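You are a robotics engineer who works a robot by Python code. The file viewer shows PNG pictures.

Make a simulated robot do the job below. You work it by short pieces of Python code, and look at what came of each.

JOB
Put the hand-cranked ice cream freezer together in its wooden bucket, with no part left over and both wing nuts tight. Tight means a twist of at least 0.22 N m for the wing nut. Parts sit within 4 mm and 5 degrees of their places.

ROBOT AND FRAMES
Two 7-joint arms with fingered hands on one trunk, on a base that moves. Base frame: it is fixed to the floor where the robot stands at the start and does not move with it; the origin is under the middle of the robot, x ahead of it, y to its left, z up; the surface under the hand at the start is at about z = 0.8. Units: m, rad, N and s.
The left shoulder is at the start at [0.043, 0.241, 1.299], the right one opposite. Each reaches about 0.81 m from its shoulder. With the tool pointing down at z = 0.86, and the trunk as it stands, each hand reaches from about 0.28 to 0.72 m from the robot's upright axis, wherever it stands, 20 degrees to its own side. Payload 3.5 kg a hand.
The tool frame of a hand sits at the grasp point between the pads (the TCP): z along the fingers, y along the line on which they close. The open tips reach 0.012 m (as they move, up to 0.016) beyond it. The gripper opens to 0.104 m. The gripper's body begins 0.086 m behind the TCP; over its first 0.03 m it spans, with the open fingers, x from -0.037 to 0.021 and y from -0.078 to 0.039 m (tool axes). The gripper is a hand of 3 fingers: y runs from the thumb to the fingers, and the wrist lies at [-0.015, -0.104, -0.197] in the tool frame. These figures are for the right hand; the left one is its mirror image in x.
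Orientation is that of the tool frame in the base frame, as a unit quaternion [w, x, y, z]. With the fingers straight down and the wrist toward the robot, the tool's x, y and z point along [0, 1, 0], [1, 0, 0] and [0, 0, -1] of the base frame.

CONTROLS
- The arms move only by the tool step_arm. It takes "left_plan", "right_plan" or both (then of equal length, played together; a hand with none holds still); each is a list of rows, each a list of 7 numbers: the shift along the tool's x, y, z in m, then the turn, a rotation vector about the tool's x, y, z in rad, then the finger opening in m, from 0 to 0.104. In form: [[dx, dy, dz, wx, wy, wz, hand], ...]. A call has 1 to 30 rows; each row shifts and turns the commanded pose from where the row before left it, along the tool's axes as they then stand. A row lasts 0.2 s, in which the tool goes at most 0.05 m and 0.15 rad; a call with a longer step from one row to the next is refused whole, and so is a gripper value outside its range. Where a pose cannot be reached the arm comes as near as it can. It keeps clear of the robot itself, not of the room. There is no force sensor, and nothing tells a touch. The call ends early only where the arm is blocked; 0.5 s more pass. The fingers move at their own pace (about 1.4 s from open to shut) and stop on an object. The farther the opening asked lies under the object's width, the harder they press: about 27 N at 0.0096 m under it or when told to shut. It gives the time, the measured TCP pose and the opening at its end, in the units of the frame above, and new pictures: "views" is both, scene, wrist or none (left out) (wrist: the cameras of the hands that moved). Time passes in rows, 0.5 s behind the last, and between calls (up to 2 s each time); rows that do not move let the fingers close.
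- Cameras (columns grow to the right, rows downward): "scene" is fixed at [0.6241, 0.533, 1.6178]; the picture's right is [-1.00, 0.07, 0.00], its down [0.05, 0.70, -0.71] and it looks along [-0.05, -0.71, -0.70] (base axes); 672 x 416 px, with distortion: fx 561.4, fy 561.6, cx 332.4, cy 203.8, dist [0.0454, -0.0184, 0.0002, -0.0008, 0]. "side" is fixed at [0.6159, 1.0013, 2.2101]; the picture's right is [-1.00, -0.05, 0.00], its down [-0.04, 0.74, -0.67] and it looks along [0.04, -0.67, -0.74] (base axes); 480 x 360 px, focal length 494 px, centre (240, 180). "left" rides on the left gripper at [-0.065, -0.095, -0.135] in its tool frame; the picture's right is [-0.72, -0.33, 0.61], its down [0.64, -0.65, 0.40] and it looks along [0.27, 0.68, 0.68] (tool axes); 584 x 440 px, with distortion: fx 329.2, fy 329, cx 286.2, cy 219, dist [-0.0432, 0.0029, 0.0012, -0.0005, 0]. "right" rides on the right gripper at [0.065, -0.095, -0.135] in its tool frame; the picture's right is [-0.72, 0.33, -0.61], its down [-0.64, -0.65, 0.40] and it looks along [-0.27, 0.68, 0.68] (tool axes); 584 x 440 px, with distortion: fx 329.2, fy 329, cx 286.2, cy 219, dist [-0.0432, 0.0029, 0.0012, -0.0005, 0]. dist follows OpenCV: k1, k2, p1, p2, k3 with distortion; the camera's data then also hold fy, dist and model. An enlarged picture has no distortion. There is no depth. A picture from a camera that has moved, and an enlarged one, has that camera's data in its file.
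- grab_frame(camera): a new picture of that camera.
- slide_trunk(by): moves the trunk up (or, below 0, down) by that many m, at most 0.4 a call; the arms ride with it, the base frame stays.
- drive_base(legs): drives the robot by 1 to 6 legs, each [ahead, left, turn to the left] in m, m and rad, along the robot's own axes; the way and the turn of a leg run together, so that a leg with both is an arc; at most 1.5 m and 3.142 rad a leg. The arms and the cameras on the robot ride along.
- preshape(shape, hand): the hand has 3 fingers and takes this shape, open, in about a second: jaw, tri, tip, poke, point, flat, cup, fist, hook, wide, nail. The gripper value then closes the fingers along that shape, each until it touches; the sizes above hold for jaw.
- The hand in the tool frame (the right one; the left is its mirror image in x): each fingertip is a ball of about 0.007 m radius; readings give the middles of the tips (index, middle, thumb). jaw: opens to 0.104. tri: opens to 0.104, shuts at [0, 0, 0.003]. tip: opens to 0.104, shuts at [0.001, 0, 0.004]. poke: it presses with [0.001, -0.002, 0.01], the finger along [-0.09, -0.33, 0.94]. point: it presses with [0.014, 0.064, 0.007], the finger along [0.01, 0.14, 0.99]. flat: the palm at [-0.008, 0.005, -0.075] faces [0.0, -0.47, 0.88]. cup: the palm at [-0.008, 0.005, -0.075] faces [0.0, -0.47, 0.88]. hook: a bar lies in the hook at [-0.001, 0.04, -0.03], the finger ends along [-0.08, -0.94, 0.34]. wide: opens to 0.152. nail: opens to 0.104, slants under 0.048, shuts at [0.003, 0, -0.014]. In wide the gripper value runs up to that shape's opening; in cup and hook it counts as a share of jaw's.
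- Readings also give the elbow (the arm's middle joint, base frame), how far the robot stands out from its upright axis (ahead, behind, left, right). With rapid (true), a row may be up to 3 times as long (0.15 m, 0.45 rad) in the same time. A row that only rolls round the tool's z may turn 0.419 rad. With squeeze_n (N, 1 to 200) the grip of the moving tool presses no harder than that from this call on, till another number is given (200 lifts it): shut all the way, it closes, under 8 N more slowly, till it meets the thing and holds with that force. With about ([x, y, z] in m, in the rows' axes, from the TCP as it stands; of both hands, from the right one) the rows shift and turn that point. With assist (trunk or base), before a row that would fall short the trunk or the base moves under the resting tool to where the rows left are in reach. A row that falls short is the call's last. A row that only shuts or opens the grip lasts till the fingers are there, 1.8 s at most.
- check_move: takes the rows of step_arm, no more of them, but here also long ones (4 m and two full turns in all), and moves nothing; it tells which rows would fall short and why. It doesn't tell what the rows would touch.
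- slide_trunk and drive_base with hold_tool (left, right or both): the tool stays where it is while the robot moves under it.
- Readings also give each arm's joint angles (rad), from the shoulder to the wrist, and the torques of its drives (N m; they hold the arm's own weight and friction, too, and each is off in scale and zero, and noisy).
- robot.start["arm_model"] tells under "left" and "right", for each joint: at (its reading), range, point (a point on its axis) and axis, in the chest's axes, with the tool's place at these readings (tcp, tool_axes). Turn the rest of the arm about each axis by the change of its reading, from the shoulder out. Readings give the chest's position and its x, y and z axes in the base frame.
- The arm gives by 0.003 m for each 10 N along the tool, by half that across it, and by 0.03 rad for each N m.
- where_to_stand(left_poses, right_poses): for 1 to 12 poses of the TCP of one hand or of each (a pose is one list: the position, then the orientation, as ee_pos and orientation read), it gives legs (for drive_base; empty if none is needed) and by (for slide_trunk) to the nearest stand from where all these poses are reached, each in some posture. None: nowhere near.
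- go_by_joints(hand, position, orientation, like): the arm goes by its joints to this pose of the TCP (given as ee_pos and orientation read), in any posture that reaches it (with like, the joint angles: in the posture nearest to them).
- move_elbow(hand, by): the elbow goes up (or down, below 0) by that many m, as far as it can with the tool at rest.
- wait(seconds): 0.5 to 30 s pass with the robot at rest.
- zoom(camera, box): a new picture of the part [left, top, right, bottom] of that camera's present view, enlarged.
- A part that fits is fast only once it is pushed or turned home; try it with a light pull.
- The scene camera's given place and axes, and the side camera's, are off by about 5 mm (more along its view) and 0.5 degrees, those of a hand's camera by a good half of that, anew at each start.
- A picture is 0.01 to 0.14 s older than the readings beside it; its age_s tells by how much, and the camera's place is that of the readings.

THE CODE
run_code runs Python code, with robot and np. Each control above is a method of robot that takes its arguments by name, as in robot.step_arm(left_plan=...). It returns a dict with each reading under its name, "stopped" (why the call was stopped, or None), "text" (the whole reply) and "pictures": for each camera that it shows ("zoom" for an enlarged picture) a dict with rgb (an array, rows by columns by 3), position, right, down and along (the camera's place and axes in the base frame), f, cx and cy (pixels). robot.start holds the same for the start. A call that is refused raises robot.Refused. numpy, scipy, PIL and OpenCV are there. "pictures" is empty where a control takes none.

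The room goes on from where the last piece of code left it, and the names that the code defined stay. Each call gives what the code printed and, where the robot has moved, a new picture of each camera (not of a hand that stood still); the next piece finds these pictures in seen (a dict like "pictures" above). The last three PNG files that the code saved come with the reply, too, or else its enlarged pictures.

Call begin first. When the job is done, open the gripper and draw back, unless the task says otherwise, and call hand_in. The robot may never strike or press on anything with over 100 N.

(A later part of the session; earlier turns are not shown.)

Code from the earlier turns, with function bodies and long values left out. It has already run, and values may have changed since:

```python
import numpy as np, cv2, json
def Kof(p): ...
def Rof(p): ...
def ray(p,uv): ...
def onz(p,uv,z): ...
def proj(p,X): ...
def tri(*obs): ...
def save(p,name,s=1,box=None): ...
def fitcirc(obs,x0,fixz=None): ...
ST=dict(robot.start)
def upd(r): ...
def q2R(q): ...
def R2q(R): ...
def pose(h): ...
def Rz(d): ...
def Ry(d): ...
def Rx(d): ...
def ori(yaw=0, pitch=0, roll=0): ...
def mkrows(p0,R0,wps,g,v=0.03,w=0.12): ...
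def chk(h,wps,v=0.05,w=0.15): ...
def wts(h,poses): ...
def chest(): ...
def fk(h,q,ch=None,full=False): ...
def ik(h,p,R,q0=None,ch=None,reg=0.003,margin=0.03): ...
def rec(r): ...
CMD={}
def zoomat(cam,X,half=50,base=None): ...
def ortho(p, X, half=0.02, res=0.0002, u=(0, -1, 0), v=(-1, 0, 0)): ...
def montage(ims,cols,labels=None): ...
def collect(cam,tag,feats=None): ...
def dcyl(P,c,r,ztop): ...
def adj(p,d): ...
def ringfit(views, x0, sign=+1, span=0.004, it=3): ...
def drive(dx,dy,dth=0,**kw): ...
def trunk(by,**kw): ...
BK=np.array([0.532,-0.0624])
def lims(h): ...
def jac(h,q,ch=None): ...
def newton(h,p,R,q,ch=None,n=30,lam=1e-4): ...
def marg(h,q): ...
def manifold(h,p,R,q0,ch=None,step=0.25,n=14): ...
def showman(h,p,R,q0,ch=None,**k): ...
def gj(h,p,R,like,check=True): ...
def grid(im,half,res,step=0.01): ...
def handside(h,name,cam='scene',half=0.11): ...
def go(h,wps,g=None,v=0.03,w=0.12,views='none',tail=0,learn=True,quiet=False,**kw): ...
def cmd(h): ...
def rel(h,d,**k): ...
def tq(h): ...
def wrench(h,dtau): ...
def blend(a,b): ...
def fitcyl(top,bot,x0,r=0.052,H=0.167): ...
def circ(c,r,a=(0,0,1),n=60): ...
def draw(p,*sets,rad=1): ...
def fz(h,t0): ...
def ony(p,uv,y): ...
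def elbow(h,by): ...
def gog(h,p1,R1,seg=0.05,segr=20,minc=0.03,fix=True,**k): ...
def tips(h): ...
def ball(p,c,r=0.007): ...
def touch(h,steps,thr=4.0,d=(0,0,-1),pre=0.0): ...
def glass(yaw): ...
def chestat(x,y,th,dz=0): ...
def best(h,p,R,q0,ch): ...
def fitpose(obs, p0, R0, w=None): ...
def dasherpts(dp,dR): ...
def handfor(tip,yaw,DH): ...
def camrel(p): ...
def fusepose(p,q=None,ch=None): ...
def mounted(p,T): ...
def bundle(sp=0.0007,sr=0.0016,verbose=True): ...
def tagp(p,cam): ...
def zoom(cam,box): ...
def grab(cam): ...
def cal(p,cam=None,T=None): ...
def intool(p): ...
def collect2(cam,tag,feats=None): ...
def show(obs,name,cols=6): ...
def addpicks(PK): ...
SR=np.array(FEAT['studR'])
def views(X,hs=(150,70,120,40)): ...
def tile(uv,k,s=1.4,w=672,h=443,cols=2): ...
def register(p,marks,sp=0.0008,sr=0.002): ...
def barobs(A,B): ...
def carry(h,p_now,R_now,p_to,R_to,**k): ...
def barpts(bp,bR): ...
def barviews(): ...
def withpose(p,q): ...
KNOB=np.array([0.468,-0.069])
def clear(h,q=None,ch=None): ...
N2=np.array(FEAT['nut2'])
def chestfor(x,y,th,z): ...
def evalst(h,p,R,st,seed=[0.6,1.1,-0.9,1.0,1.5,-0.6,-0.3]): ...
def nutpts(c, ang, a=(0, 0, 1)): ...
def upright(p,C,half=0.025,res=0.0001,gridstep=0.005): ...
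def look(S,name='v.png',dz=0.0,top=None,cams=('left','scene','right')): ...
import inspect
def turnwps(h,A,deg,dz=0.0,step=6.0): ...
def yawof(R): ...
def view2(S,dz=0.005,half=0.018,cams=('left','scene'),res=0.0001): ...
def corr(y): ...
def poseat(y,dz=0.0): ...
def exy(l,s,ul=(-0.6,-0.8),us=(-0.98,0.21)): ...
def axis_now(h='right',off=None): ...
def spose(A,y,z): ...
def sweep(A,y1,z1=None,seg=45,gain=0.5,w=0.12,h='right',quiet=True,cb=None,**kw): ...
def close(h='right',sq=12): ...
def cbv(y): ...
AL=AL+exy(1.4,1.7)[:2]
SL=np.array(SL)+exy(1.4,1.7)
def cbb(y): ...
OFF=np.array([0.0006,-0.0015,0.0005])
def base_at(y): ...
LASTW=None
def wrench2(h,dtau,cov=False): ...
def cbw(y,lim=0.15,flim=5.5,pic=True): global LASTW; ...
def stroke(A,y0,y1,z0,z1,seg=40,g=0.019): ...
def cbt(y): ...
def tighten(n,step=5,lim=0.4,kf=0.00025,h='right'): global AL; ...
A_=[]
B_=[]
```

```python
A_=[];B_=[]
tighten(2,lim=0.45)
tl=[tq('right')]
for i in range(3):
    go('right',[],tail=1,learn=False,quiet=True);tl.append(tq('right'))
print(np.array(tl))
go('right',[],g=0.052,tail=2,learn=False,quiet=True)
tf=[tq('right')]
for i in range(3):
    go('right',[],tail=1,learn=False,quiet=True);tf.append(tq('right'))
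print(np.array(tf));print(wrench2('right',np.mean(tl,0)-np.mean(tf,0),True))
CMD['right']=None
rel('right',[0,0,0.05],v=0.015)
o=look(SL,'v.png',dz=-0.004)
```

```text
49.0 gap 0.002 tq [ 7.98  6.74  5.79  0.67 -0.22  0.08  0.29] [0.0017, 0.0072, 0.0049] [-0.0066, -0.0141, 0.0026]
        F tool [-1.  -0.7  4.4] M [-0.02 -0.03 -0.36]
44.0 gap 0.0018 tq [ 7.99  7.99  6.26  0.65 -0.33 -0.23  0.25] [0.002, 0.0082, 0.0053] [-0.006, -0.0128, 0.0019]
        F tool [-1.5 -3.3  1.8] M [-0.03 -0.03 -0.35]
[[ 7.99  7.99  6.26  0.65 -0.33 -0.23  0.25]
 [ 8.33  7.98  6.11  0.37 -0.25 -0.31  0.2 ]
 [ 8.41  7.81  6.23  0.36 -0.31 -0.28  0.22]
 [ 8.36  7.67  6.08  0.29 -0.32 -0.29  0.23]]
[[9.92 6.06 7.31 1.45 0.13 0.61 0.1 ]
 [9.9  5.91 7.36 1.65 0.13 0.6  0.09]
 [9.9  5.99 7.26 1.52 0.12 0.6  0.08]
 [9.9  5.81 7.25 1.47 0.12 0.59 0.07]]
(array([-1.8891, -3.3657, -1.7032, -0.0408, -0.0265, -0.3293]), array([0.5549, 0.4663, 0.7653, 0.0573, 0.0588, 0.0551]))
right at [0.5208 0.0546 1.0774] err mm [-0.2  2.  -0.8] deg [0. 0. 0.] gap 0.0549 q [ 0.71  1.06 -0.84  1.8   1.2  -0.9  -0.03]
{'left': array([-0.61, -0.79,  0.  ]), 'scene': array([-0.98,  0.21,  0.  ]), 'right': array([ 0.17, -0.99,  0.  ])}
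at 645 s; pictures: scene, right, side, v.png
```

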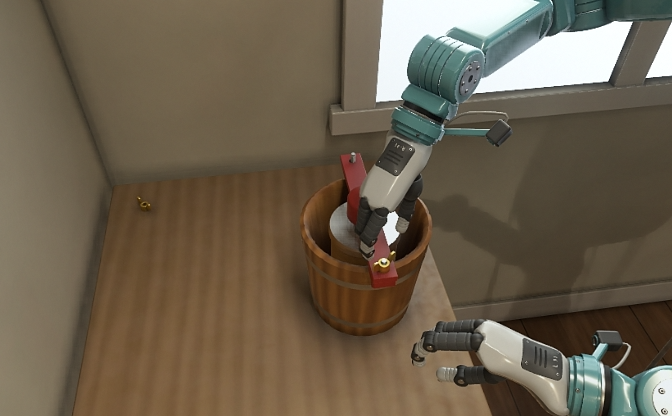

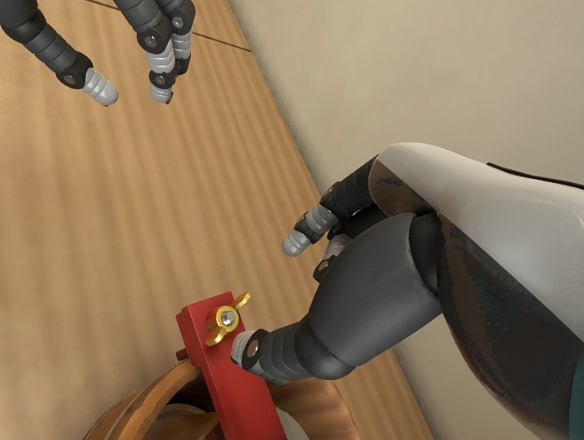

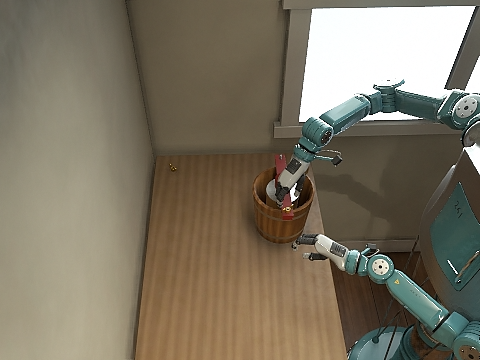

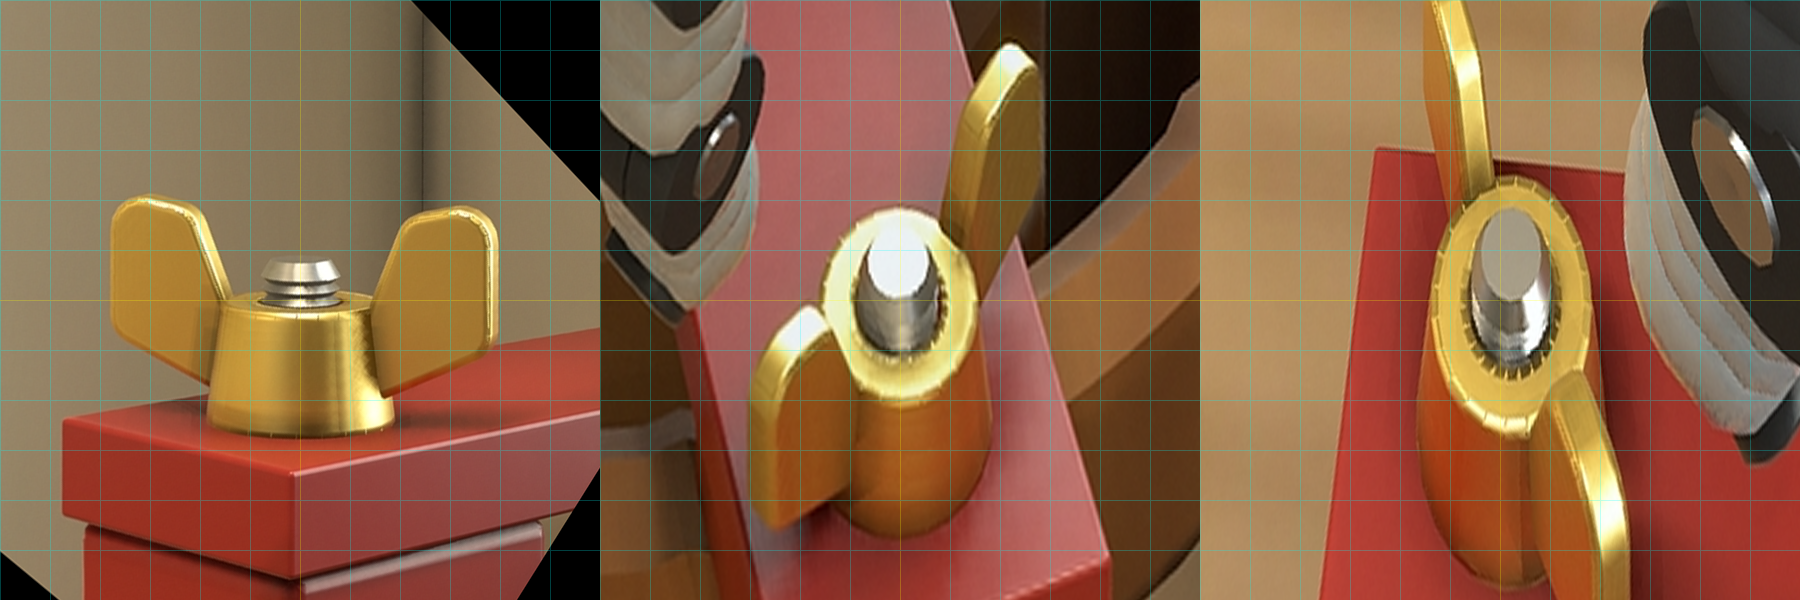

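```python
print(ST['robot x, y, heading'],ST['chest position'],ST['stands out'],ST['trunk travel left (down, up)'],pose('left')[0],ST['left_joint angles'],ST['right_joint angles'])
```

```text
[0.0096, 0.2589, 0.15] [0.0181, 0.2617, 1.3996] [0.522, 0.24, 0.306, 0.567] [-0.493, 0.261] [0.4851 0.2137 1.0423] [0.244, 0.009, -0.935, 1.534, -0.951, -0.487, 1.145] [0.707, 1.056, -0.843, 1.798, 1.204, -0.899, -0.03]
at 645 s; pictures: none, as the robot has not moved
```

```python
print(N2,BK,KNOB,SR)
pn=np.array([N2[0],N2[1],0.812])
for yaw,pit in [(15,0),(25,0),(40,0),(15,10),(25,10),(25,20),(15,20)]:
    for st in [(0.17,0.05,50,1.28),(0.17,0.0,40,1.28),(0.17,-0.03,30,1.28),(0.17,0.10,50,1.28),(0.17,0.0,40,1.22),(0.15,0.0,45,1.25)]:
        r=evalst('right',pn,ori(yaw,pit),st)
        if r: print(yaw,pit,st,r)
```

```text
[ 0.948  -0.301   0.8125] [ 0.532  -0.0624] [ 0.468 -0.069] [ 0.5409 -0.1759  1.0295]
15 0 (0.17, 0.0, 40, 1.22) ([(-0.4, 0.06, 'up', 0.024), (-0.7, 0.07, 'up', 0.024), (-1.0, 0.077, 'up', 0.024), (-1.4, 0.08, 'up', 0.024), (-1.7, 0.08, 'up', 0.024)], 'q4 0.79 q5 2.1 q6 -0.4')
25 0 (0.17, 0.0, 40, 1.22) ([(-0.3, 0.046, 'up', 0.007), (-0.6, 0.056, 'up', 0.007), (-1.0, 0.063, 'up', 0.007), (-1.3, 0.068, 'up', 0.007)], 'q4 0.60 q5 2.3 q6 -0.6')
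15 10 (0.17, 0.0, 40, 1.28) ([(-0.4, 0.052, 'el', 0.018), (-0.7, 0.06, 'el', 0.018), (-1.0, 0.066, 'el', 0.018)], 'q4 0.47 q5 2.4 q6 -0.4')
15 10 (0.17, 0.0, 40, 1.22) ([(-0.3, 0.076, 'up', 0.018), (-0.5, 0.083, 'up', 0.018), (-0.8, 0.084, 'up', 0.018)], 'q4 0.95 q5 2.2 q6 -0.2')
15 10 (0.15, 0.0, 45, 1.25) ([(-0.3, 0.05, 'el', 0.018), (-0.6, 0.058, 'el', 0.018)], 'q4 0.58 q5 2.6 q6 -0.4')
25 10 (0.17, 0.0, 40, 1.22) ([(-0.4, 0.066, 'up', -0.004), (-0.7, 0.072, 'up', -0.004)], 'q4 0.76 q5 2.6 q6 -0.4')
15 20 (0.17, -0.03, 30, 1.28) ([(-0.3, 0.054, 'el', 0.013), (-0.6, 0.063, 'el', 0.013), (-0.8, 0.069, 'el', 0.013)], 'q4 0.48 q5 2.3 q6 -0.3')
at 645 s; pictures: none, as the robot has not moved
```

```python
import itertools,time
t0=time.time();res=[]
for yaw,pit,rol in itertools.product((10,18),(0,10,20),(-12,0,12)):
    R=ori(yaw,pit,rol);wr=pn+R@np.array([-0.015,-0.104,-0.197])
    if wr[1]<-0.345: continue
    for st in itertools.product((0.17,),(-0.03,0.02,0.07),(30,40,50),(1.22,1.26)):
        ch=chestfor(*st)
        sh=ch[0]+ch[1]@np.array([0.02,-0.2405,0])
        if np.linalg.norm(sh-wr)>0.6: continue
        M=[q for q in manifold('right',pn,R,[0.6,1.1,-0.9,1.0,1.5,-0.6,-0.3],ch,step=0.45,n=3) if marg('right',q)[0]>0.1 and -1.7<q[2]<-0.2]
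        if not M: continue
        cs=[clear('right',q,ch) for q in M]
        res.append((min(min(c['bucket'][0] for c in cs),min(c['wallR'][0] for c in cs)),yaw,pit,rol,st,len(M),M[len(M)//2].round(2),cs[len(M)//2],wr.round(2),sh.round(2)))
res.sort(key=lambda r:-r[0])
for r in res[:25]: print(r)
print(time.time()-t0)
```

```text
(0.074, 10, 0, -12, (0.17, 0.02, 50, 1.26), 5, array([ 0.14,  1.41, -0.96,  0.83,  1.81, -0.15,  0.06]), {'bucket': (0.083, 'upper'), 'wallR': (0.074, 'wrist'), 'wallB': (0.048, 'hand'), 'table': (0.065, 'hand')}, array([ 0.84, -0.29,  1.01]), array([ 0.39, -0.09,  1.26]))
(0.071, 10, 10, -12, (0.17, 0.02, 50, 1.26), 2, array([-0.35,  1.37, -0.45,  0.97, -0.35, -0.13,  2.17]), {'bucket': (0.084, 'upper'), 'wallR': (0.071, 'wrist'), 'wallB': (0.065, 'hand'), 'table': (0.06, 'hand')}, array([ 0.81, -0.3 ,  0.99]), array([ 0.39, -0.09,  1.26]))
(0.059, 18, 0, -12, (0.17, 0.02, 50, 1.26), 3, array([-0.05,  1.36, -0.67,  0.77,  2.34, -0.21, -0.69]), {'bucket': (0.08, 'upper'), 'wallR': (0.059, 'wrist'), 'wallB': (0.051, 'hand'), 'table': (0.065, 'hand')}, array([ 0.84, -0.31,  1.01]), array([ 0.39, -0.09,  1.26]))
(0.058, 10, 10, -12, (0.17, 0.07, 50, 1.26), 5, array([-0.18,  1.36, -0.74,  0.74,  1.19,  0.14,  0.73]), {'bucket': (0.061, 'upper'), 'wallR': (0.071, 'wrist'), 'wallB': (0.065, 'hand'), 'table': (0.06, 'hand')}, array([ 0.81, -0.3 ,  0.99]), array([ 0.39, -0.04,  1.26]))
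(0.057, 10, 10, -12, (0.17, 0.02, 40, 1.26), 5, array([ 0.42,  1.26, -0.97,  0.91,  0.55, -0.19,  1.04]), {'bucket': (0.088, 'elbow'), 'wallR': (0.059, 'elbow'), 'wallB': (0.065, 'hand'), 'table': (0.06, 'hand')}, array([ 0.81, -0.3 ,  0.99]), array([ 0.37, -0.13,  1.26]))
(0.056, 10, 0, -12, (0.17, 0.02, 40, 1.26), 4, array([ 0.73,  1.22, -1.27,  0.75,  1.47, -0.32,  0.16]), {'bucket': (0.081, 'elbow'), 'wallR': (0.074, 'wrist'), 'wallB': (0.048, 'hand'), 'table': (0.065, 'hand')}, array([ 0.84, -0.29,  1.01]), array([ 0.37, -0.13,  1.26]))
(0.056, 10, 10, -12, (0.17, 0.02, 50, 1.22), 3, array([ 0.25,  1.61, -1.31,  1.14, -0.71, -0.24,  2.84]), {'bucket': (0.056, 'upper'), 'wallR': (0.071, 'wrist'), 'wallB': (0.065, 'hand'), 'table': (0.06, 'hand')}, array([ 0.81, -0.3 ,  0.99]), array([ 0.4 , -0.09,  1.22]))
(0.054, 10, 0, -12, (0.17, 0.02, 50, 1.22), 6, array([ 0.07,  1.59, -1.  ,  1.02,  1.79, -0.09,  0.24]), {'bucket': (0.054, 'upper'), 'wallR': (0.074, 'wrist'), 'wallB': (0.048, 'hand'), 'table': (0.065, 'hand')}, array([ 0.84, -0.29,  1.01]), array([ 0.4 , -0.09,  1.22]))
(0.054, 10, 20, -12, (0.17, 0.07, 50, 1.26), 4, array([-0.03,  1.37, -1.14,  0.8 ,  1.94,  0.45,  0.21]), {'bucket': (0.06, 'upper'), 'wallR': (0.069, 'wrist'), 'wallB': (0.081, 'hand'), 'table': (0.052, 'hand')}, array([ 0.78, -0.3 ,  0.96]), array([ 0.39, -0.04,  1.26]))
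(0.053, 10, 0, -12, (0.17, 0.02, 40, 1.22), 4, array([ 0.75,  1.39, -1.26,  0.98,  1.31, -0.37,  0.36]), {'bucket': (0.07, 'upper'), 'wallR': (0.058, 'elbow'), 'wallB': (0.048, 'hand'), 'table': (0.065, 'hand')}, array([ 0.84, -0.29,  1.01]), array([ 0.37, -0.12,  1.22]))
(0.052, 18, 0, -12, (0.17, 0.02, 40, 1.22), 4, array([ 0.69,  1.39, -1.2 ,  0.93,  1.66, -0.32, -0.11]), {'bucket': (0.07, 'upper'), 'wallR': (0.057, 'elbow'), 'wallB': (0.051, 'hand'), 'table': (0.065, 'hand')}, array([ 0.84, -0.31,  1.01]), array([ 0.37, -0.12,  1.22]))
(0.052, 18, 0, -12, (0.17, 0.02, 40, 1.26), 4, array([ 0.66,  1.21, -1.15,  0.68,  1.84, -0.32, -0.38]), {'bucket': (0.076, 'elbow'), 'wallR': (0.059, 'wrist'), 'wallB': (0.051, 'hand'), 'table': (0.065, 'hand')}, array([ 0.84, -0.31,  1.01]), array([ 0.37, -0.13,  1.26]))
(0.052, 18, 10, -12, (0.17, 0.02, 40, 1.26), 5, array([ 0.46,  1.27, -1.05,  0.84,  1.88, -0.05, -0.34]), {'bucket': (0.088, 'elbow'), 'wallR': (0.052, 'wrist'), 'wallB': (0.067, 'hand'), 'table': (0.06, 'hand')}, array([ 0.81, -0.32,  0.99]), array([ 0.37, -0.13,  1.26]))
(0.052, 18, 10, -12, (0.17, 0.02, 50, 1.22), 5, array([-0.25,  1.61, -0.89,  1.07,  1.78,  0.29,  0.3 ]), {'bucket': (0.055, 'upper'), 'wallR': (0.052, 'wrist'), 'wallB': (0.067, 'hand'), 'table': (0.06, 'hand')}, array([ 0.81, -0.32,  0.99]), array([ 0.4 , -0.09,  1.22]))
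(0.052, 18, 10, -12, (0.17, 0.02, 50, 1.26), 5, array([-0.22,  1.39, -0.68,  0.88,  1.37,  0.16,  0.43]), {'bucket': (0.084, 'upper'), 'wallR': (0.052, 'wrist'), 'wallB': (0.067, 'hand'), 'table': (0.06, 'hand')}, array([ 0.81, -0.32,  0.99]), array([ 0.39, -0.09,  1.26]))
(0.048, 10, 0, -12, (0.17, -0.03, 50, 1.22), 6, array([ 0.22,  1.59, -1.02,  1.16,  1.01, -0.24,  0.97]), {'bucket': (0.075, 'upper'), 'wallR': (0.05, 'elbow'), 'wallB': (0.048, 'hand'), 'table': (0.065, 'hand')}, array([ 0.84, -0.29,  1.01]), array([ 0.4 , -0.14,  1.22]))
(0.048, 10, 0, -12, (0.17, 0.07, 50, 1.26), 3, array([ 0.04,  1.3 , -0.74,  0.55,  2.47, -0.29, -0.76]), {'bucket': (0.053, 'upper'), 'wallR': (0.074, 'wrist'), 'wallB': (0.048, 'hand'), 'table': (0.065, 'hand')}, array([ 0.84, -0.29,  1.01]), array([ 0.39, -0.04,  1.26]))
(0.048, 10, 20, -12, (0.17, 0.02, 40, 1.26), 2, array([ 0.07,  1.18, -0.51,  0.97, -0.41, -0.22,  1.82]), {'bucket': (0.076, 'elbow'), 'wallR': (0.048, 'elbow'), 'wallB': (0.081, 'hand'), 'table': (0.052, 'hand')}, array([ 0.78, -0.3 ,  0.96]), array([ 0.37, -0.13,  1.26]))
(0.047, 18, 0, -12, (0.17, -0.03, 50, 1.22), 6, array([ 0.16,  1.59, -1.01,  1.13,  1.42, -0.11,  0.47]), {'bucket': (0.075, 'upper'), 'wallR': (0.049, 'elbow'), 'wallB': (0.051, 'hand'), 'table': (0.065, 'hand')}, array([ 0.84, -0.31,  1.01]), array([ 0.4 , -0.14,  1.22]))
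(0.045, 10, 10, -12, (0.17, 0.07, 40, 1.22), 5, array([ 0.38,  1.43, -1.05,  0.96,  0.85, -0.07,  0.88]), {'bucket': (0.047, 'upper'), 'wallR': (0.071, 'wrist'), 'wallB': (0.065, 'hand'), 'table': (0.06, 'hand')}, array([ 0.81, -0.3 ,  0.99]), array([ 0.37, -0.07,  1.22]))
(0.045, 10, 20, -12, (0.17, 0.02, 30, 1.26), 4, array([ 0.55,  1.01, -0.82,  0.84, -0.02, -0.19,  1.26]), {'bucket': (0.063, 'elbow'), 'wallR': (0.05, 'elbow'), 'wallB': (0.081, 'hand'), 'table': (0.052, 'hand')}, array([ 0.78, -0.3 ,  0.96]), array([ 0.34, -0.16,  1.26]))
(0.045, 18, 20, -12, (0.17, 0.02, 30, 1.26), 6, array([ 0.66,  1.04, -1.06,  0.74,  1.33,  0.05, -0.02]), {'bucket': (0.068, 'elbow'), 'wallR': (0.045, 'wrist'), 'wallB': (0.082, 'hand'), 'table': (0.052, 'hand')}, array([ 0.78, -0.33,  0.96]), array([ 0.34, -0.16,  1.26]))
(0.045, 18, 20, -12, (0.17, 0.02, 40, 1.26), 7, array([ 0.04,  1.14, -0.4 ,  0.88,  1.41,  0.05, -0.15]), {'bucket': (0.071, 'elbow'), 'wallR': (0.045, 'wrist'), 'wallB': (0.082, 'hand'), 'table': (0.052, 'hand')}, array([ 0.78, -0.33,  0.96]), array([ 0.37, -0.13,  1.26]))
(0.045, 18, 20, -12, (0.17, 0.02, 50, 1.22), 5, array([-0.18,  1.57, -1.03,  1.11,  2.01,  0.55,  0.12]), {'bucket': (0.053, 'upper'), 'wallR': (0.045, 'wrist'), 'wallB': (0.082, 'hand'), 'table': (0.052, 'hand')}, array([ 0.78, -0.33,  0.96]), array([ 0.4 , -0.09,  1.22]))
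(0.045, 18, 20, -12, (0.17, 0.02, 50, 1.26), 4, array([-0.04,  1.39, -1.06,  0.91,  1.87,  0.47,  0.13]), {'bucket': (0.082, 'upper'), 'wallR': (0.045, 'wrist'), 'wallB': (0.082, 'hand'), 'table': (0.052, 'hand')}, array([ 0.78, -0.33,  0.96]), array([ 0.39, -0.09,  1.26]))
3.924138307571411
at 645 s; pictures: none, as the robot has not moved
```

```python
CMD.clear();DL=None
p,R=cmd('right');gog('right',[0.52,0.05,1.22],ori(10,5,0),v=0.03)
p,R=cmd('left');gog('left',p+np.array([-0.02,0.03,0.17]),R,v=0.03)
x0,y0,t0=ST['robot x, y, heading']
for st in [(x0,y0,20),(x0,y0,35),(x0,y0,47),(0.06,0.18,47),(0.12,0.10,47),(0.17,0.02,47)]:
    ch=chestat(*st)
    for h in('right','left'):
        P,RR,pts,ax=fk(h,ST[h+'_joint angles'],ch,True);print(st,h,P.round(2),'elb',pts[3].round(2),clear(h,None,ch))
```

```text
right at [0.5216 0.0498 1.2229] err mm [ 1.6 -0.2  2.9] deg [0.29 0.06 0.08] gap 0.0549 q [ 0.94  1.07 -0.74  2.13  0.89 -1.43  0.83]
{'bucket': (0.195, 'hand'), 'wallR': (0.194, 'elbow'), 'wallB': (0.451, 'hand'), 'table': (0.476, 'hand')} elbow [0.2537, -0.2003, 1.3141]
left at [0.4626 0.2435 1.2115] err mm [-2.5 -0.2 -1. ] deg [-0.06  0.09 -0.04] gap 0.0262 q [ 0.48  0.13 -0.99  2.1  -0.38 -1.02  0.73]
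{'bucket': (0.282, 'hand'), 'wallR': (0.686, 'cam'), 'wallB': (0.542, 'hand'), 'table': (0.421, 'hand')} elbow [0.1462, 0.5413, 1.1367]
(0.0096, 0.2589, 20) right [0.55 0.16 1.22] elb [ 0.34 -0.15  1.32] {'bucket': (0.175, 'elbow'), 'wallR': (0.245, 'elbow'), 'wallB': (0.408, 'hand'), 'table': (0.439, 'elbow')}
(0.0096, 0.2589, 20) left [0.46 0.33 1.21] elb [0.09 0.56 1.13] {'bucket': (0.335, 'hand'), 'wallR': (0.741, 'cam'), 'wallB': (0.546, 'hand'), 'table': (0.421, 'hand')}
(0.0096, 0.2589, 35) right [0.56 0.3  1.22] elb [ 0.43 -0.05  1.32] {'bucket': (0.138, 'elbow'), 'wallR': (0.336, 'elbow'), 'wallB': (0.384, 'hand'), 'table': (0.439, 'elbow')}
(0.0096, 0.2589, 35) left [0.42 0.45 1.21] elb [0.   0.57 1.13] {'bucket': (0.401, 'cam'), 'wallR': (0.813, 'cam'), 'wallB': (0.573, 'hand'), 'table': (0.421, 'hand')}
(0.0096, 0.2589, 47) right [0.54 0.41 1.22] elb [0.49 0.05 1.32] {'bucket': (0.16, 'elbow'), 'wallR': (0.426, 'elbow'), 'wallB': (0.391, 'hand'), 'table': (0.439, 'elbow')}
(0.0096, 0.2589, 47) left [0.37 0.53 1.21] elb [-0.06  0.57  1.13] {'bucket': (0.452, 'cam'), 'wallR': (0.866, 'cam'), 'wallB': (0.612, 'hand'), 'table': (0.922, 'elbow')}
(0.06, 0.18, 47) right [0.59 0.33 1.22] elb [ 0.54 -0.03  1.32] {'bucket': (0.145, 'elbow'), 'wallR': (0.343, 'elbow'), 'wallB': (0.347, 'hand'), 'table': (0.439, 'elbow')}
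(0.06, 0.18, 47) left [0.42 0.45 1.21] elb [-0.01  0.49  1.13] {'bucket': (0.369, 'cam'), 'wallR': (0.783, 'cam'), 'wallB': (0.568, 'hand'), 'table': (0.421, 'hand')}
(0.12, 0.1, 47) right [0.65 0.25 1.22] elb [ 0.6  -0.11  1.32] {'bucket': (0.168, 'elbow'), 'wallR': (0.259, 'elbow'), 'wallB': (0.294, 'hand'), 'table': (0.439, 'elbow')}
(0.12, 0.1, 47) left [0.48 0.37 1.21] elb [0.05 0.41 1.13] {'bucket': (0.287, 'cam'), 'wallR': (0.698, 'cam'), 'wallB': (0.515, 'hand'), 'table': (0.412, 'cam')}
(0.17, 0.02, 47) right [0.7  0.17 1.22] elb [ 0.65 -0.19  1.32] {'bucket': (0.201, 'upper'), 'wallR': (0.175, 'elbow'), 'wallB': (0.251, 'hand'), 'table': (0.439, 'elbow')}
(0.17, 0.02, 47) left [0.53 0.29 1.21] elb [0.1  0.33 1.13] {'bucket': (0.222, 'cam'), 'wallR': (0.614, 'cam'), 'wallB': (0.472, 'hand'), 'table': (0.408, 'fore')}
at 651 s; pictures: scene, right, left, side
```

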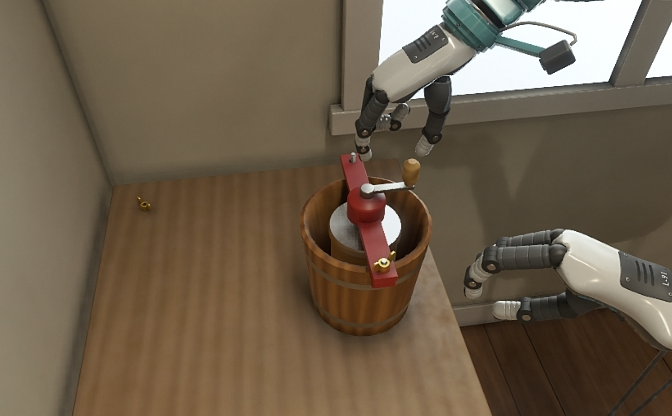

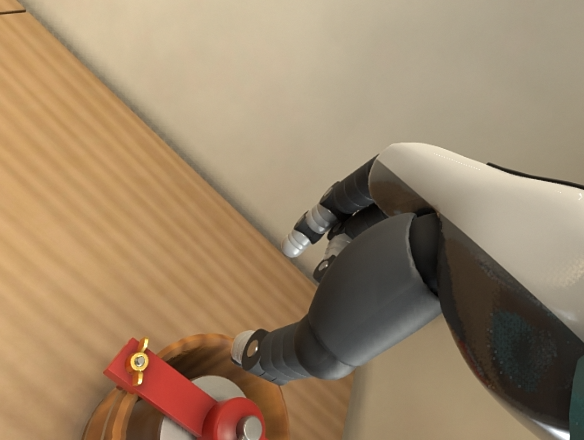

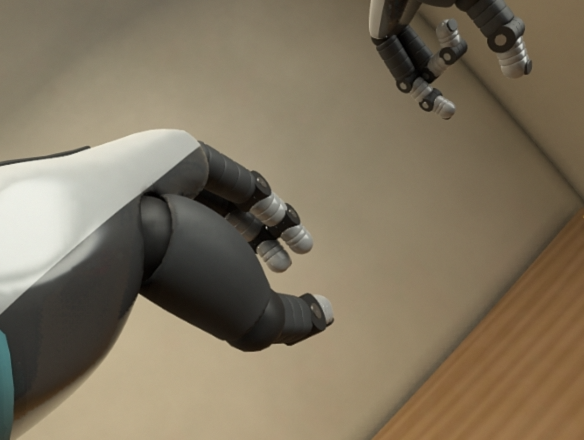

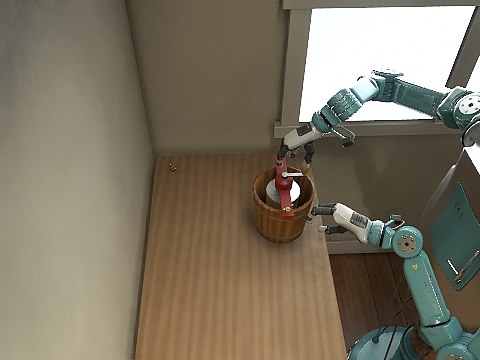

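```python
drive(0,0,47-np.degrees(ST['robot x, y, heading'][2]))
x,y,t=ST['robot x, y, heading'];r=drive(0.14-x,0.03-y);print(r['stopped'],ST['stands out'])
```

```text
base [0.0118, 0.2616, 0.829] R [0.541, 0.4201, 1.221] L [0.3728, 0.5324, 1.212] {'bucket': (0.163, 'elbow'), 'wallR': (0.433, 'elbow'), 'wallB': (0.391, 'hand'), 'table': (0.439, 'elbow')}
base [0.1464, 0.0248, 0.837] R [0.6756, 0.1807, 1.2206] L [0.5063, 0.2946, 1.212] {'bucket': (0.194, 'upper'), 'wallR': (0.183, 'elbow'), 'wallB': (0.277, 'hand'), 'table': (0.437, 'elbow')}
None [0.524, 0.24, 0.327, 0.574]
at 655 s; pictures: scene, right, left, side
```

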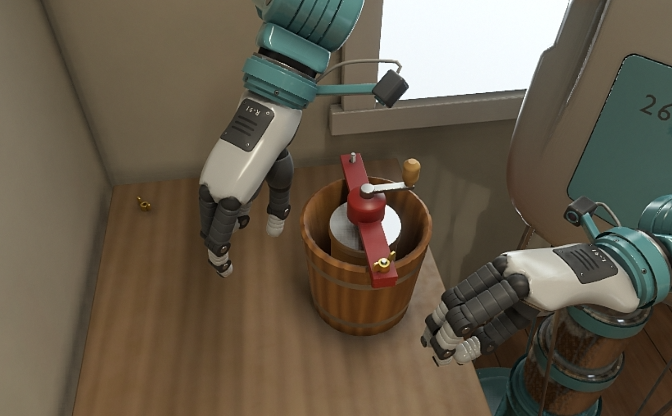

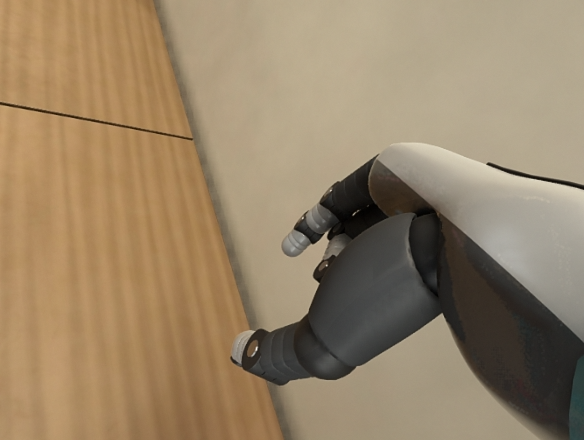

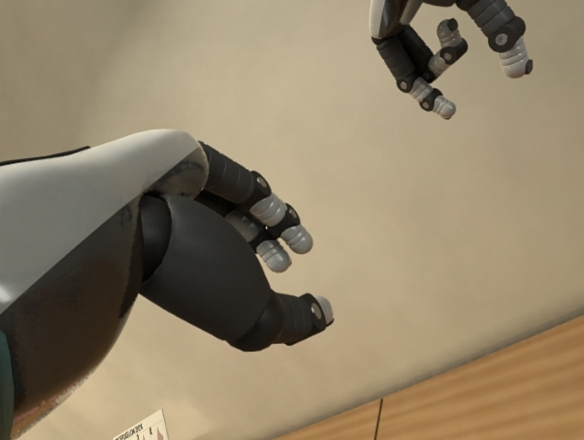

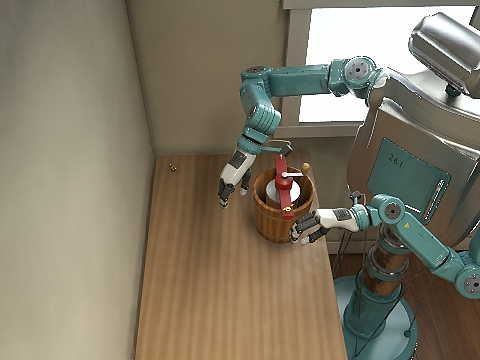

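```python
a=cal(zoom('scene',[470,120,672,320]));b=cal(zoom('side',[320,130,480,290]))
print(a['rgb'].shape,b['rgb'].shape)
save(montage([a['rgb'],b['rgb']],2),'v.png');ZA,ZB=a,b
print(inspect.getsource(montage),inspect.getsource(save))
```

```text
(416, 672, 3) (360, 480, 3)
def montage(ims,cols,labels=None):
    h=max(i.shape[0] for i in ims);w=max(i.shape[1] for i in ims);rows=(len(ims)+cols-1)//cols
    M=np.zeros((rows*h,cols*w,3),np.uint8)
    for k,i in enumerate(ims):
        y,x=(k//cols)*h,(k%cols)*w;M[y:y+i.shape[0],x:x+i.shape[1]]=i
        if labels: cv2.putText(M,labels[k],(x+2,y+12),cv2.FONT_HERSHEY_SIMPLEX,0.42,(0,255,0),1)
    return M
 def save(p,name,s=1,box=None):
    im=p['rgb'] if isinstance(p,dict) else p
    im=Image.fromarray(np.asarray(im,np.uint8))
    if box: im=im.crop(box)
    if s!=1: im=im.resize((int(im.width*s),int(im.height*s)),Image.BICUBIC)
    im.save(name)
at 655 s; pictures: v.png
```

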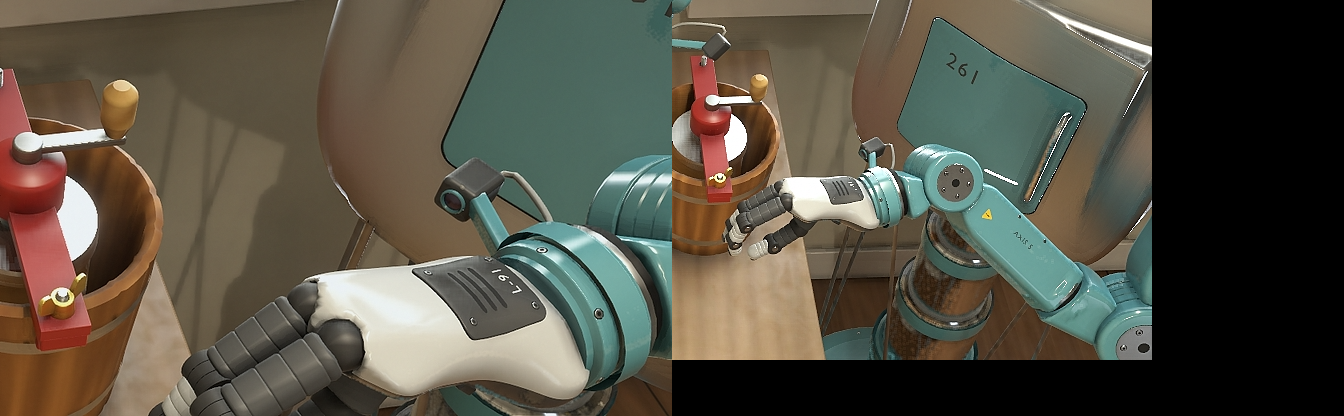

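```python
X,e=tri((ZA,(444,158)),(ZB,(898-672,132)));print('panel low corner',X,e)
X2,e=tri((ZA,(330,175)),(ZB,(856-672,125)));print('outline low',X2,e)
X3,e=tri((ZA,(318,110)),(ZB,(853-672,100)));print('outline',X3,e)
c,C=chest();print([(C.T@(x-c)).round(3) for x in (X,X2,X3)])
for z in (1.30,1.26):
    c2,C2=chestfor(0.172,0.02,48,z);print(z,[(c2+C2@C.T@(x-c)).round(3) for x in (X,X2,X3)])
```

```text
panel low corner [0.2997 0.0531 1.1384] [0.0015 0.0015]
outline low [ 0.3354 -0.01    1.0707] [0.0036 0.0036]
outline [ 0.3446 -0.0292  1.1064] [0.001 0.001]
[array([ 0.124, -0.094, -0.258]), array([ 0.102, -0.163, -0.326]), array([ 0.094, -0.182, -0.29 ])]
1.3 [array([0.328, 0.053, 1.035]), array([ 0.362, -0.012,  0.968]), array([ 0.372, -0.03 ,  1.004])]
1.26 [array([0.332, 0.057, 0.992]), array([ 0.365, -0.009,  0.926]), array([ 0.375, -0.027,  0.963])]
at 655 s; pictures: none, as the robot has not moved
```

```python
x,y,t=ST['robot x, y, heading'];r=drive(0.169-x,0.018-y);print(r['stopped'])
RN=ori(18,6,-8)
gog('right',[0.80,-0.05,1.10],ori(25,8,-5),v=0.03)
x,y,t=ST['robot x, y, heading']
for zc in (1.29,1.27,1.25):
    ch=chestfor(x,y,np.degrees(t),zc);print(zc)
    showman('right',pn,RN,[0.2,1.3,-0.9,0.8,1.6,-0.3,0.1],ch,step=0.5,n=3)
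```

```text
base [0.1699, 0.018, 0.832] R [0.6957, 0.1794, 1.2212] L [0.5265, 0.2918, 1.2112] {'bucket': (0.2, 'upper'), 'wallR': (0.178, 'elbow'), 'wallB': (0.259, 'hand'), 'table': (0.438, 'elbow')}
None
right at [ 0.7997 -0.0537  1.0999] err mm [-0.3 -3.7 -0.1] deg [-0.08 -0.06 -0.15] gap 0.0549 q [ 0.44  1.76 -0.98  2.1   0.42 -0.76  1.51]
{'bucket': (0.166, 'cam'), 'wallR': (0.049, 'elbow'), 'wallB': (0.186, 'hand'), 'table': (0.351, 'hand')} elbow [0.5878, -0.3228, 1.4361]
1.29
[ 0.19  0.84  0.7   0.5   1.08 -0.62 -0.99] (0.46, 4) elb [ 0.58 -0.24  1.11] wall 0.041 bucket (0.006, 'elbow')
[ 0.12  0.93  0.37  0.5   1.42 -0.52 -0.94] (0.46, 4) elb [ 0.58 -0.25  1.12] wall 0.041 bucket (0.021, 'elbow')
[ 0.09  1.01  0.05  0.5   1.77 -0.43 -0.94] (0.46, 4) elb [ 0.59 -0.26  1.13] wall 0.041 bucket (0.037, 'elbow')
[ 0.1   1.08 -0.26  0.5   2.13 -0.36 -1.01] (0.46, 4) elb [ 0.59 -0.26  1.14] wall 0.041 bucket (0.05, 'elbow')
[ 0.16  1.13 -0.56  0.5   2.5  -0.31 -1.15] (0.36, 5) elb [ 0.6  -0.26  1.15] wall 0.041 bucket (0.059, 'elbow')
[ 0.24  1.17 -0.84  0.5   2.87 -0.29 -1.31] (-0.0, 5) elb [ 0.61 -0.26  1.16] wall 0.041 bucket (0.066, 'elbow')
1.27
[ 0.02  0.87  0.61  0.69  1.14 -0.63 -0.78] (0.66, 4) elb [ 0.57 -0.26  1.09] wall 0.041 bucket (0.001, 'elbow')
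[-0.07  0.99  0.31  0.69  1.46 -0.49 -0.71] (0.66, 4) elb [ 0.57 -0.28  1.11] wall 0.041 bucket (0.029, 'elbow')
[-0.11  1.1   0.01  0.69  1.81 -0.37 -0.73] (0.66, 4) elb [ 0.58 -0.29  1.13] wall 0.041 bucket (0.051, 'elbow')
[-0.08  1.19 -0.27  0.7   2.17 -0.28 -0.85] (0.66, 4) elb [ 0.59 -0.29  1.15] wall 0.041 bucket (0.066, 'elbow')
[-0.01  1.25 -0.52  0.7   2.54 -0.23 -1.04] (0.33, 5) elb [ 0.6  -0.29  1.16] wall 0.041 bucket (0.076, 'elbow')
[ 0.09  1.29 -0.76  0.7   2.9  -0.21 -1.26] (-0.03, 5) elb [ 0.61 -0.28  1.17] wall 0.041 bucket (0.083, 'elbow')
1.25
[-0.12  0.92  0.57  0.83  1.2  -0.62 -0.62] (0.79, 4) elb [ 0.56 -0.28  1.08] wall 0.041 bucket (0.011, 'elbow')
[-0.24  1.06  0.3   0.83  1.51 -0.46 -0.56] (0.79, 4) elb [ 0.57 -0.3   1.11] wall 0.041 bucket (0.043, 'elbow')
[-0.29  1.19  0.03  0.83  1.85 -0.32 -0.6 ] (0.79, 4) elb [ 0.58 -0.3   1.13] wall 0.041 bucket (0.066, 'elbow')
[-0.27  1.28 -0.2   0.83  2.22 -0.23 -0.76] (0.64, 5) elb [ 0.59 -0.3   1.15] wall 0.041 bucket (0.076, 'upper')
[-0.2   1.34 -0.42  0.83  2.59 -0.19 -0.99] (0.27, 5) elb [ 0.6  -0.3   1.16] wall 0.041 bucket (0.078, 'upper')
[-0.09  1.37 -0.62  0.83  2.95 -0.17 -1.25] (-0.09, 5) elb [ 0.61 -0.29  1.17] wall 0.041 bucket (0.079, 'upper')
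at 661 s; pictures: scene, right, left, side
```

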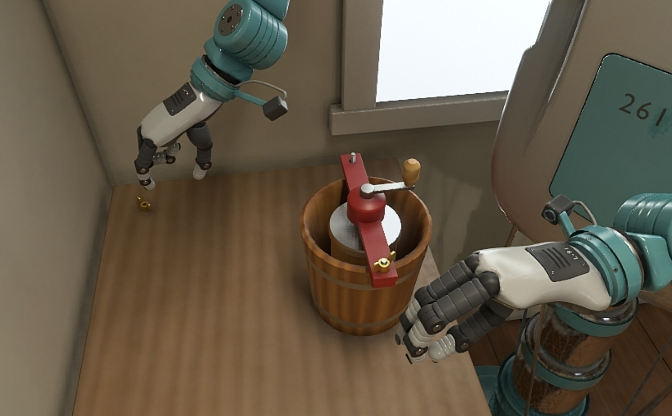

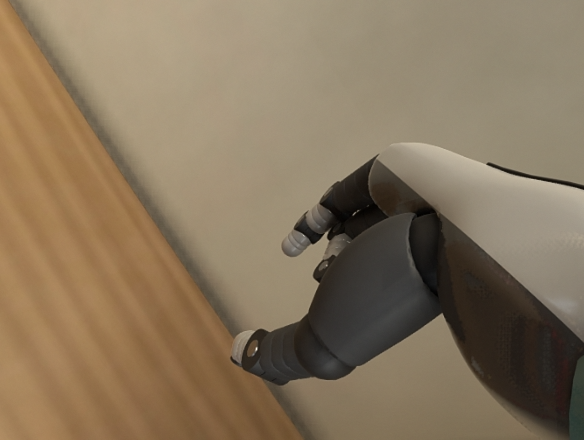

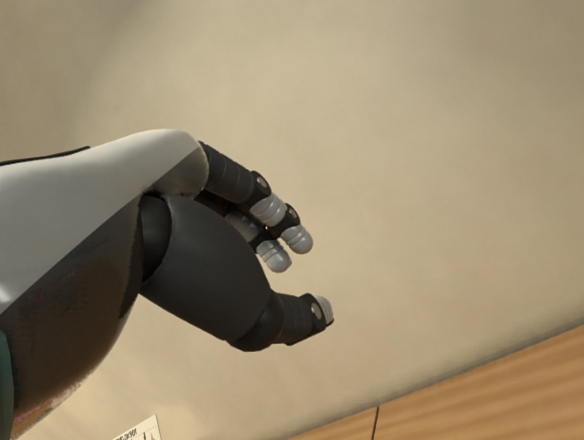

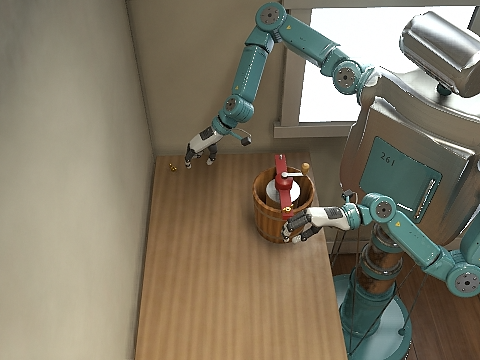

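```python
ok=gog('right',[0.90,-0.10,1.08],ori(20,7,-8),seg=0.04,v=0.03)
if ok: ok=gog('right',[0.93,-0.20,1.06],RN,seg=0.04,v=0.03)
if ok:
    trunk(-0.07);print(clear('right'),clear('left'),ST['right_elbow'],ST['right_joint angles'])
```

```text
right at [ 0.9025 -0.102   1.0798] err mm [ 2.5 -2.  -0.2] deg [-0.2   0.13  0.18] gap 0.0549 q [ 0.42  1.6  -0.88  1.66  0.69 -0.64  1.12]
{'bucket': (0.214, 'cam'), 'wallR': (0.061, 'elbow'), 'wallB': (0.088, 'hand'), 'table': (0.332, 'hand')} elbow [0.6031, -0.3072, 1.3956]
right at [ 0.9293 -0.1975  1.0593] err mm [-0.7  2.5 -0.7] deg [-0.39 -0.28  0.05] gap 0.0549 q [ 0.31  1.67 -0.98  1.41  0.86 -0.32  1.01]
{'bucket': (0.227, 'cam'), 'wallR': (0.056, 'elbow'), 'wallB': (0.068, 'hand'), 'table': (0.311, 'hand')} elbow [0.5993, -0.3127, 1.4095]
chest [0.1795, 0.0323, 1.3295] [0.6688, 0.7417, -0.05] [-0.423, 0.331] R [0.9286, -0.1992, 0.9907] L [0.5276, 0.2909, 1.1427] [0.479, 0.24, 0.3, 0.746]
{'bucket': (0.177, 'upper'), 'wallR': (0.061, 'elbow'), 'wallB': (0.068, 'hand'), 'table': (0.243, 'hand')} {'bucket': (0.172, 'cam'), 'wallR': (0.614, 'cam'), 'wallB': (0.477, 'hand'), 'table': (0.337, 'fore')} [0.6005, -0.3092, 1.3496] [0.284, 1.709, -0.974, 1.436, 0.824, -0.286, 1.084]
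at 668 s; pictures: scene, right, left, side
```

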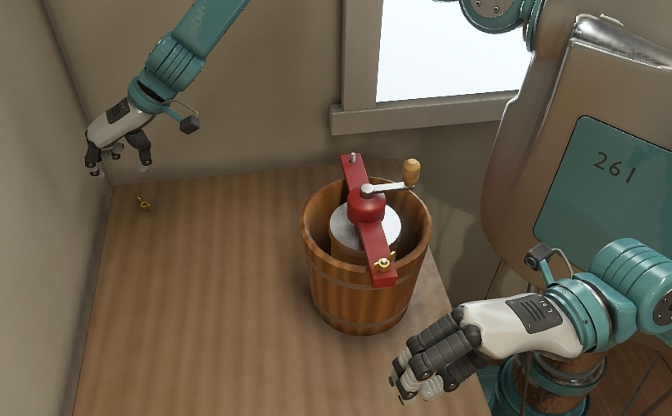

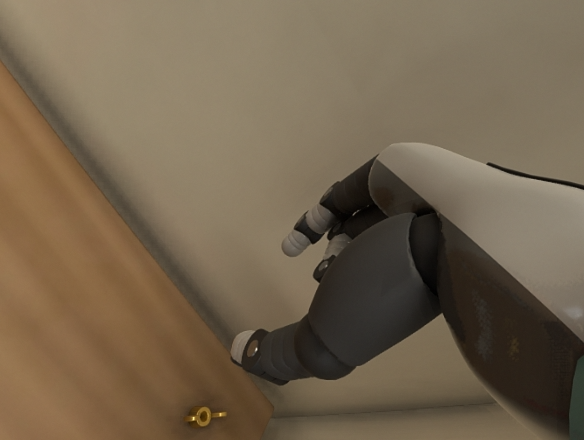

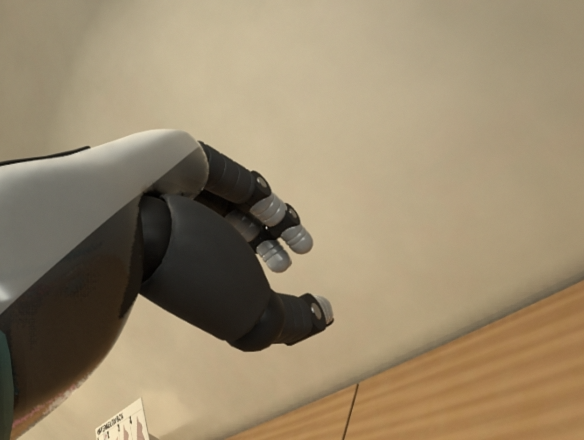

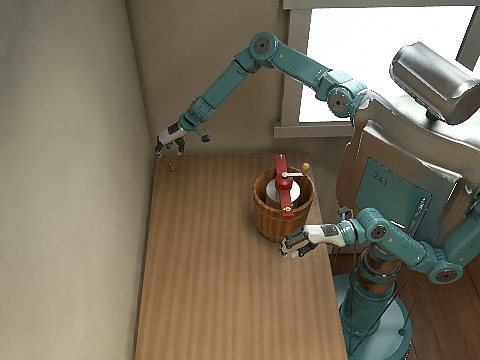

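```python
trunk(-0.058);print(clear('right'),clear('left'),ST['right_elbow'],ST['right_joint angles'])
go('right',[],g=0.034,tail=1,learn=False,quiet=True)
ok=gog('right',[0.944,-0.297,0.865],RN,seg=0.03,v=0.02)
ZA=cal(zoomat('right',N2,45));ZB=cal(zoomat('scene',N2,30))
a=grid(ortho(ZA,N2,0.03,0.0001),0.03,0.0001,0.005);b=grid(ortho(ZB,N2,0.03,0.0001),0.03,0.0001,0.005)
save(montage([a,b],2),'v.png')
```

```text
chest [0.1856, 0.0392, 1.2721] [0.6675, 0.7403, -0.08] [-0.365, 0.389] R [0.9282, -0.1994, 0.9334] L [0.5269, 0.2906, 1.0847] [0.479, 0.24, 0.306, 0.747]
{'bucket': (0.121, 'upper'), 'wallR': (0.065, 'elbow'), 'wallB': (0.07, 'hand'), 'table': (0.183, 'hand')} {'bucket': (0.141, 'cam'), 'wallR': (0.613, 'cam'), 'wallB': (0.478, 'hand'), 'table': (0.279, 'fore')} [0.6053, -0.304, 1.2949] [0.354, 1.733, -1.051, 1.463, 0.744, -0.262, 1.18]
right at [ 0.9451 -0.2969  0.8656] err mm [1.1 0.1 0.6] deg [ 0.25 -0.18  0.09] gap 0.0349 q [ 0.36  1.53 -1.27  0.96  0.48  0.14  1.44]
{'bucket': (0.11, 'upper'), 'wallR': (0.045, 'wrist'), 'wallB': (0.062, 'hand'), 'table': (0.117, 'hand')} elbow [0.6131, -0.2917, 1.2347]
at 675 s; pictures: scene, right, left, side, v.png
```

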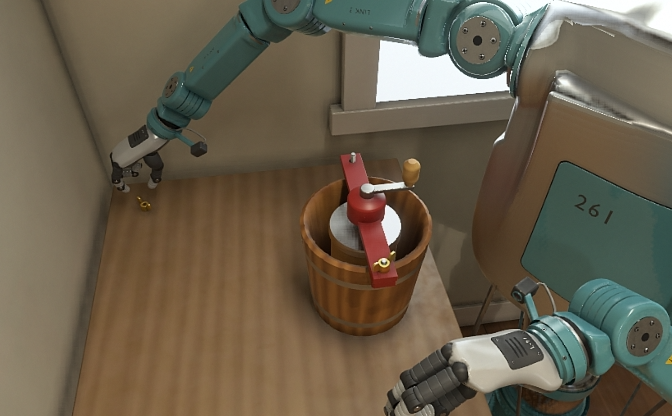

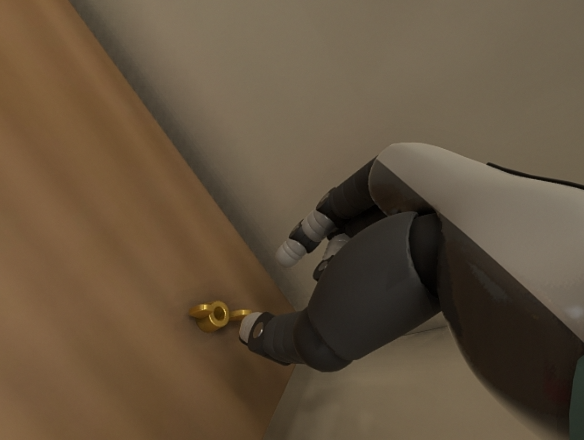

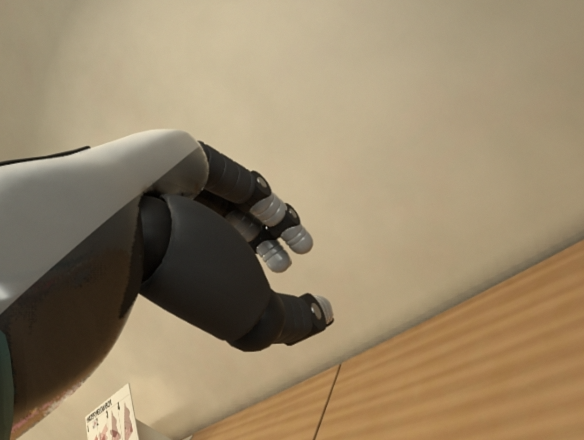

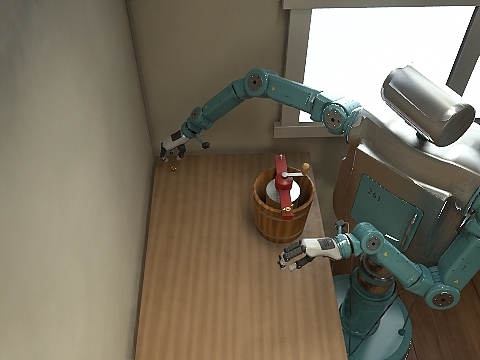

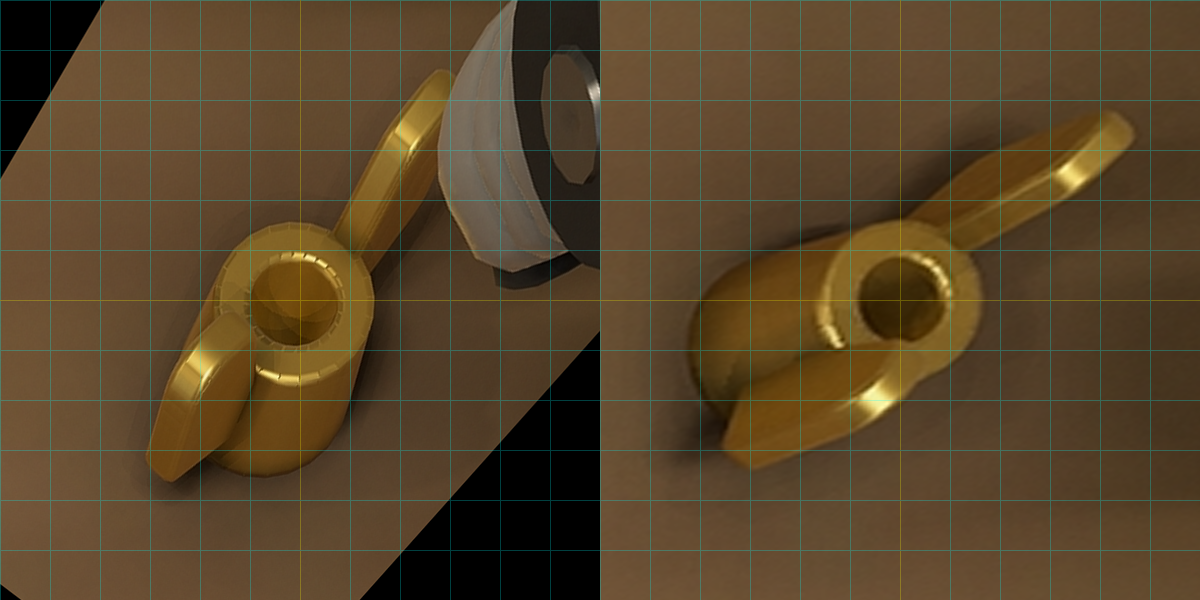

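```python
RN=ori(18,3,-8);OFFP=np.array([0.0005,-0.002,0.0005])
N2c=np.array(N2)+[-0.0002,0.0004,0]
go('right',[],g=0.028,tail=1,learn=False,quiet=True)
ok=gog('right',N2c-RN@OFFP+[0,0,0.018],RN,seg=0.02,v=0.01)
def nutview(C,name='v.png',cams=('right','scene')):
    ims=[];out={}
    for c in cams:
        p=cal(zoomat(c,C,{'right':55,'scene':30,'left':48}[c]));out[c]=p;ims.append(grid(ortho(p,C,0.03,0.0001),0.03,0.0001,0.005))
    save(montage(ims,len(ims)),name);return out
o=nutview(N2c);print(tips('right'),tq('right'))
```

```text
right at [ 0.9497 -0.3001  0.8326] err mm [-0.1  0.3  1.4] deg [ 0.02 -0.34 -0.06] gap 0.0261 q [ 0.56  1.38 -1.49  0.71  0.15  0.24  1.77]
{'bucket': (0.097, 'upper'), 'wallR': (0.044, 'wrist'), 'wallB': (0.053, 'hand'), 'table': (0.085, 'hand')} elbow [0.6218, -0.2712, 1.1968]
[[ 0.9702 -0.2948  0.8295]
 [ 0.9445 -0.3044  0.8802]
 [ 0.9286 -0.3073  0.8285]] [ 3.43 13.66  3.29 -2.58  0.25 -0.36  0.05]
at 679 s; pictures: scene, right, side, v.png
```

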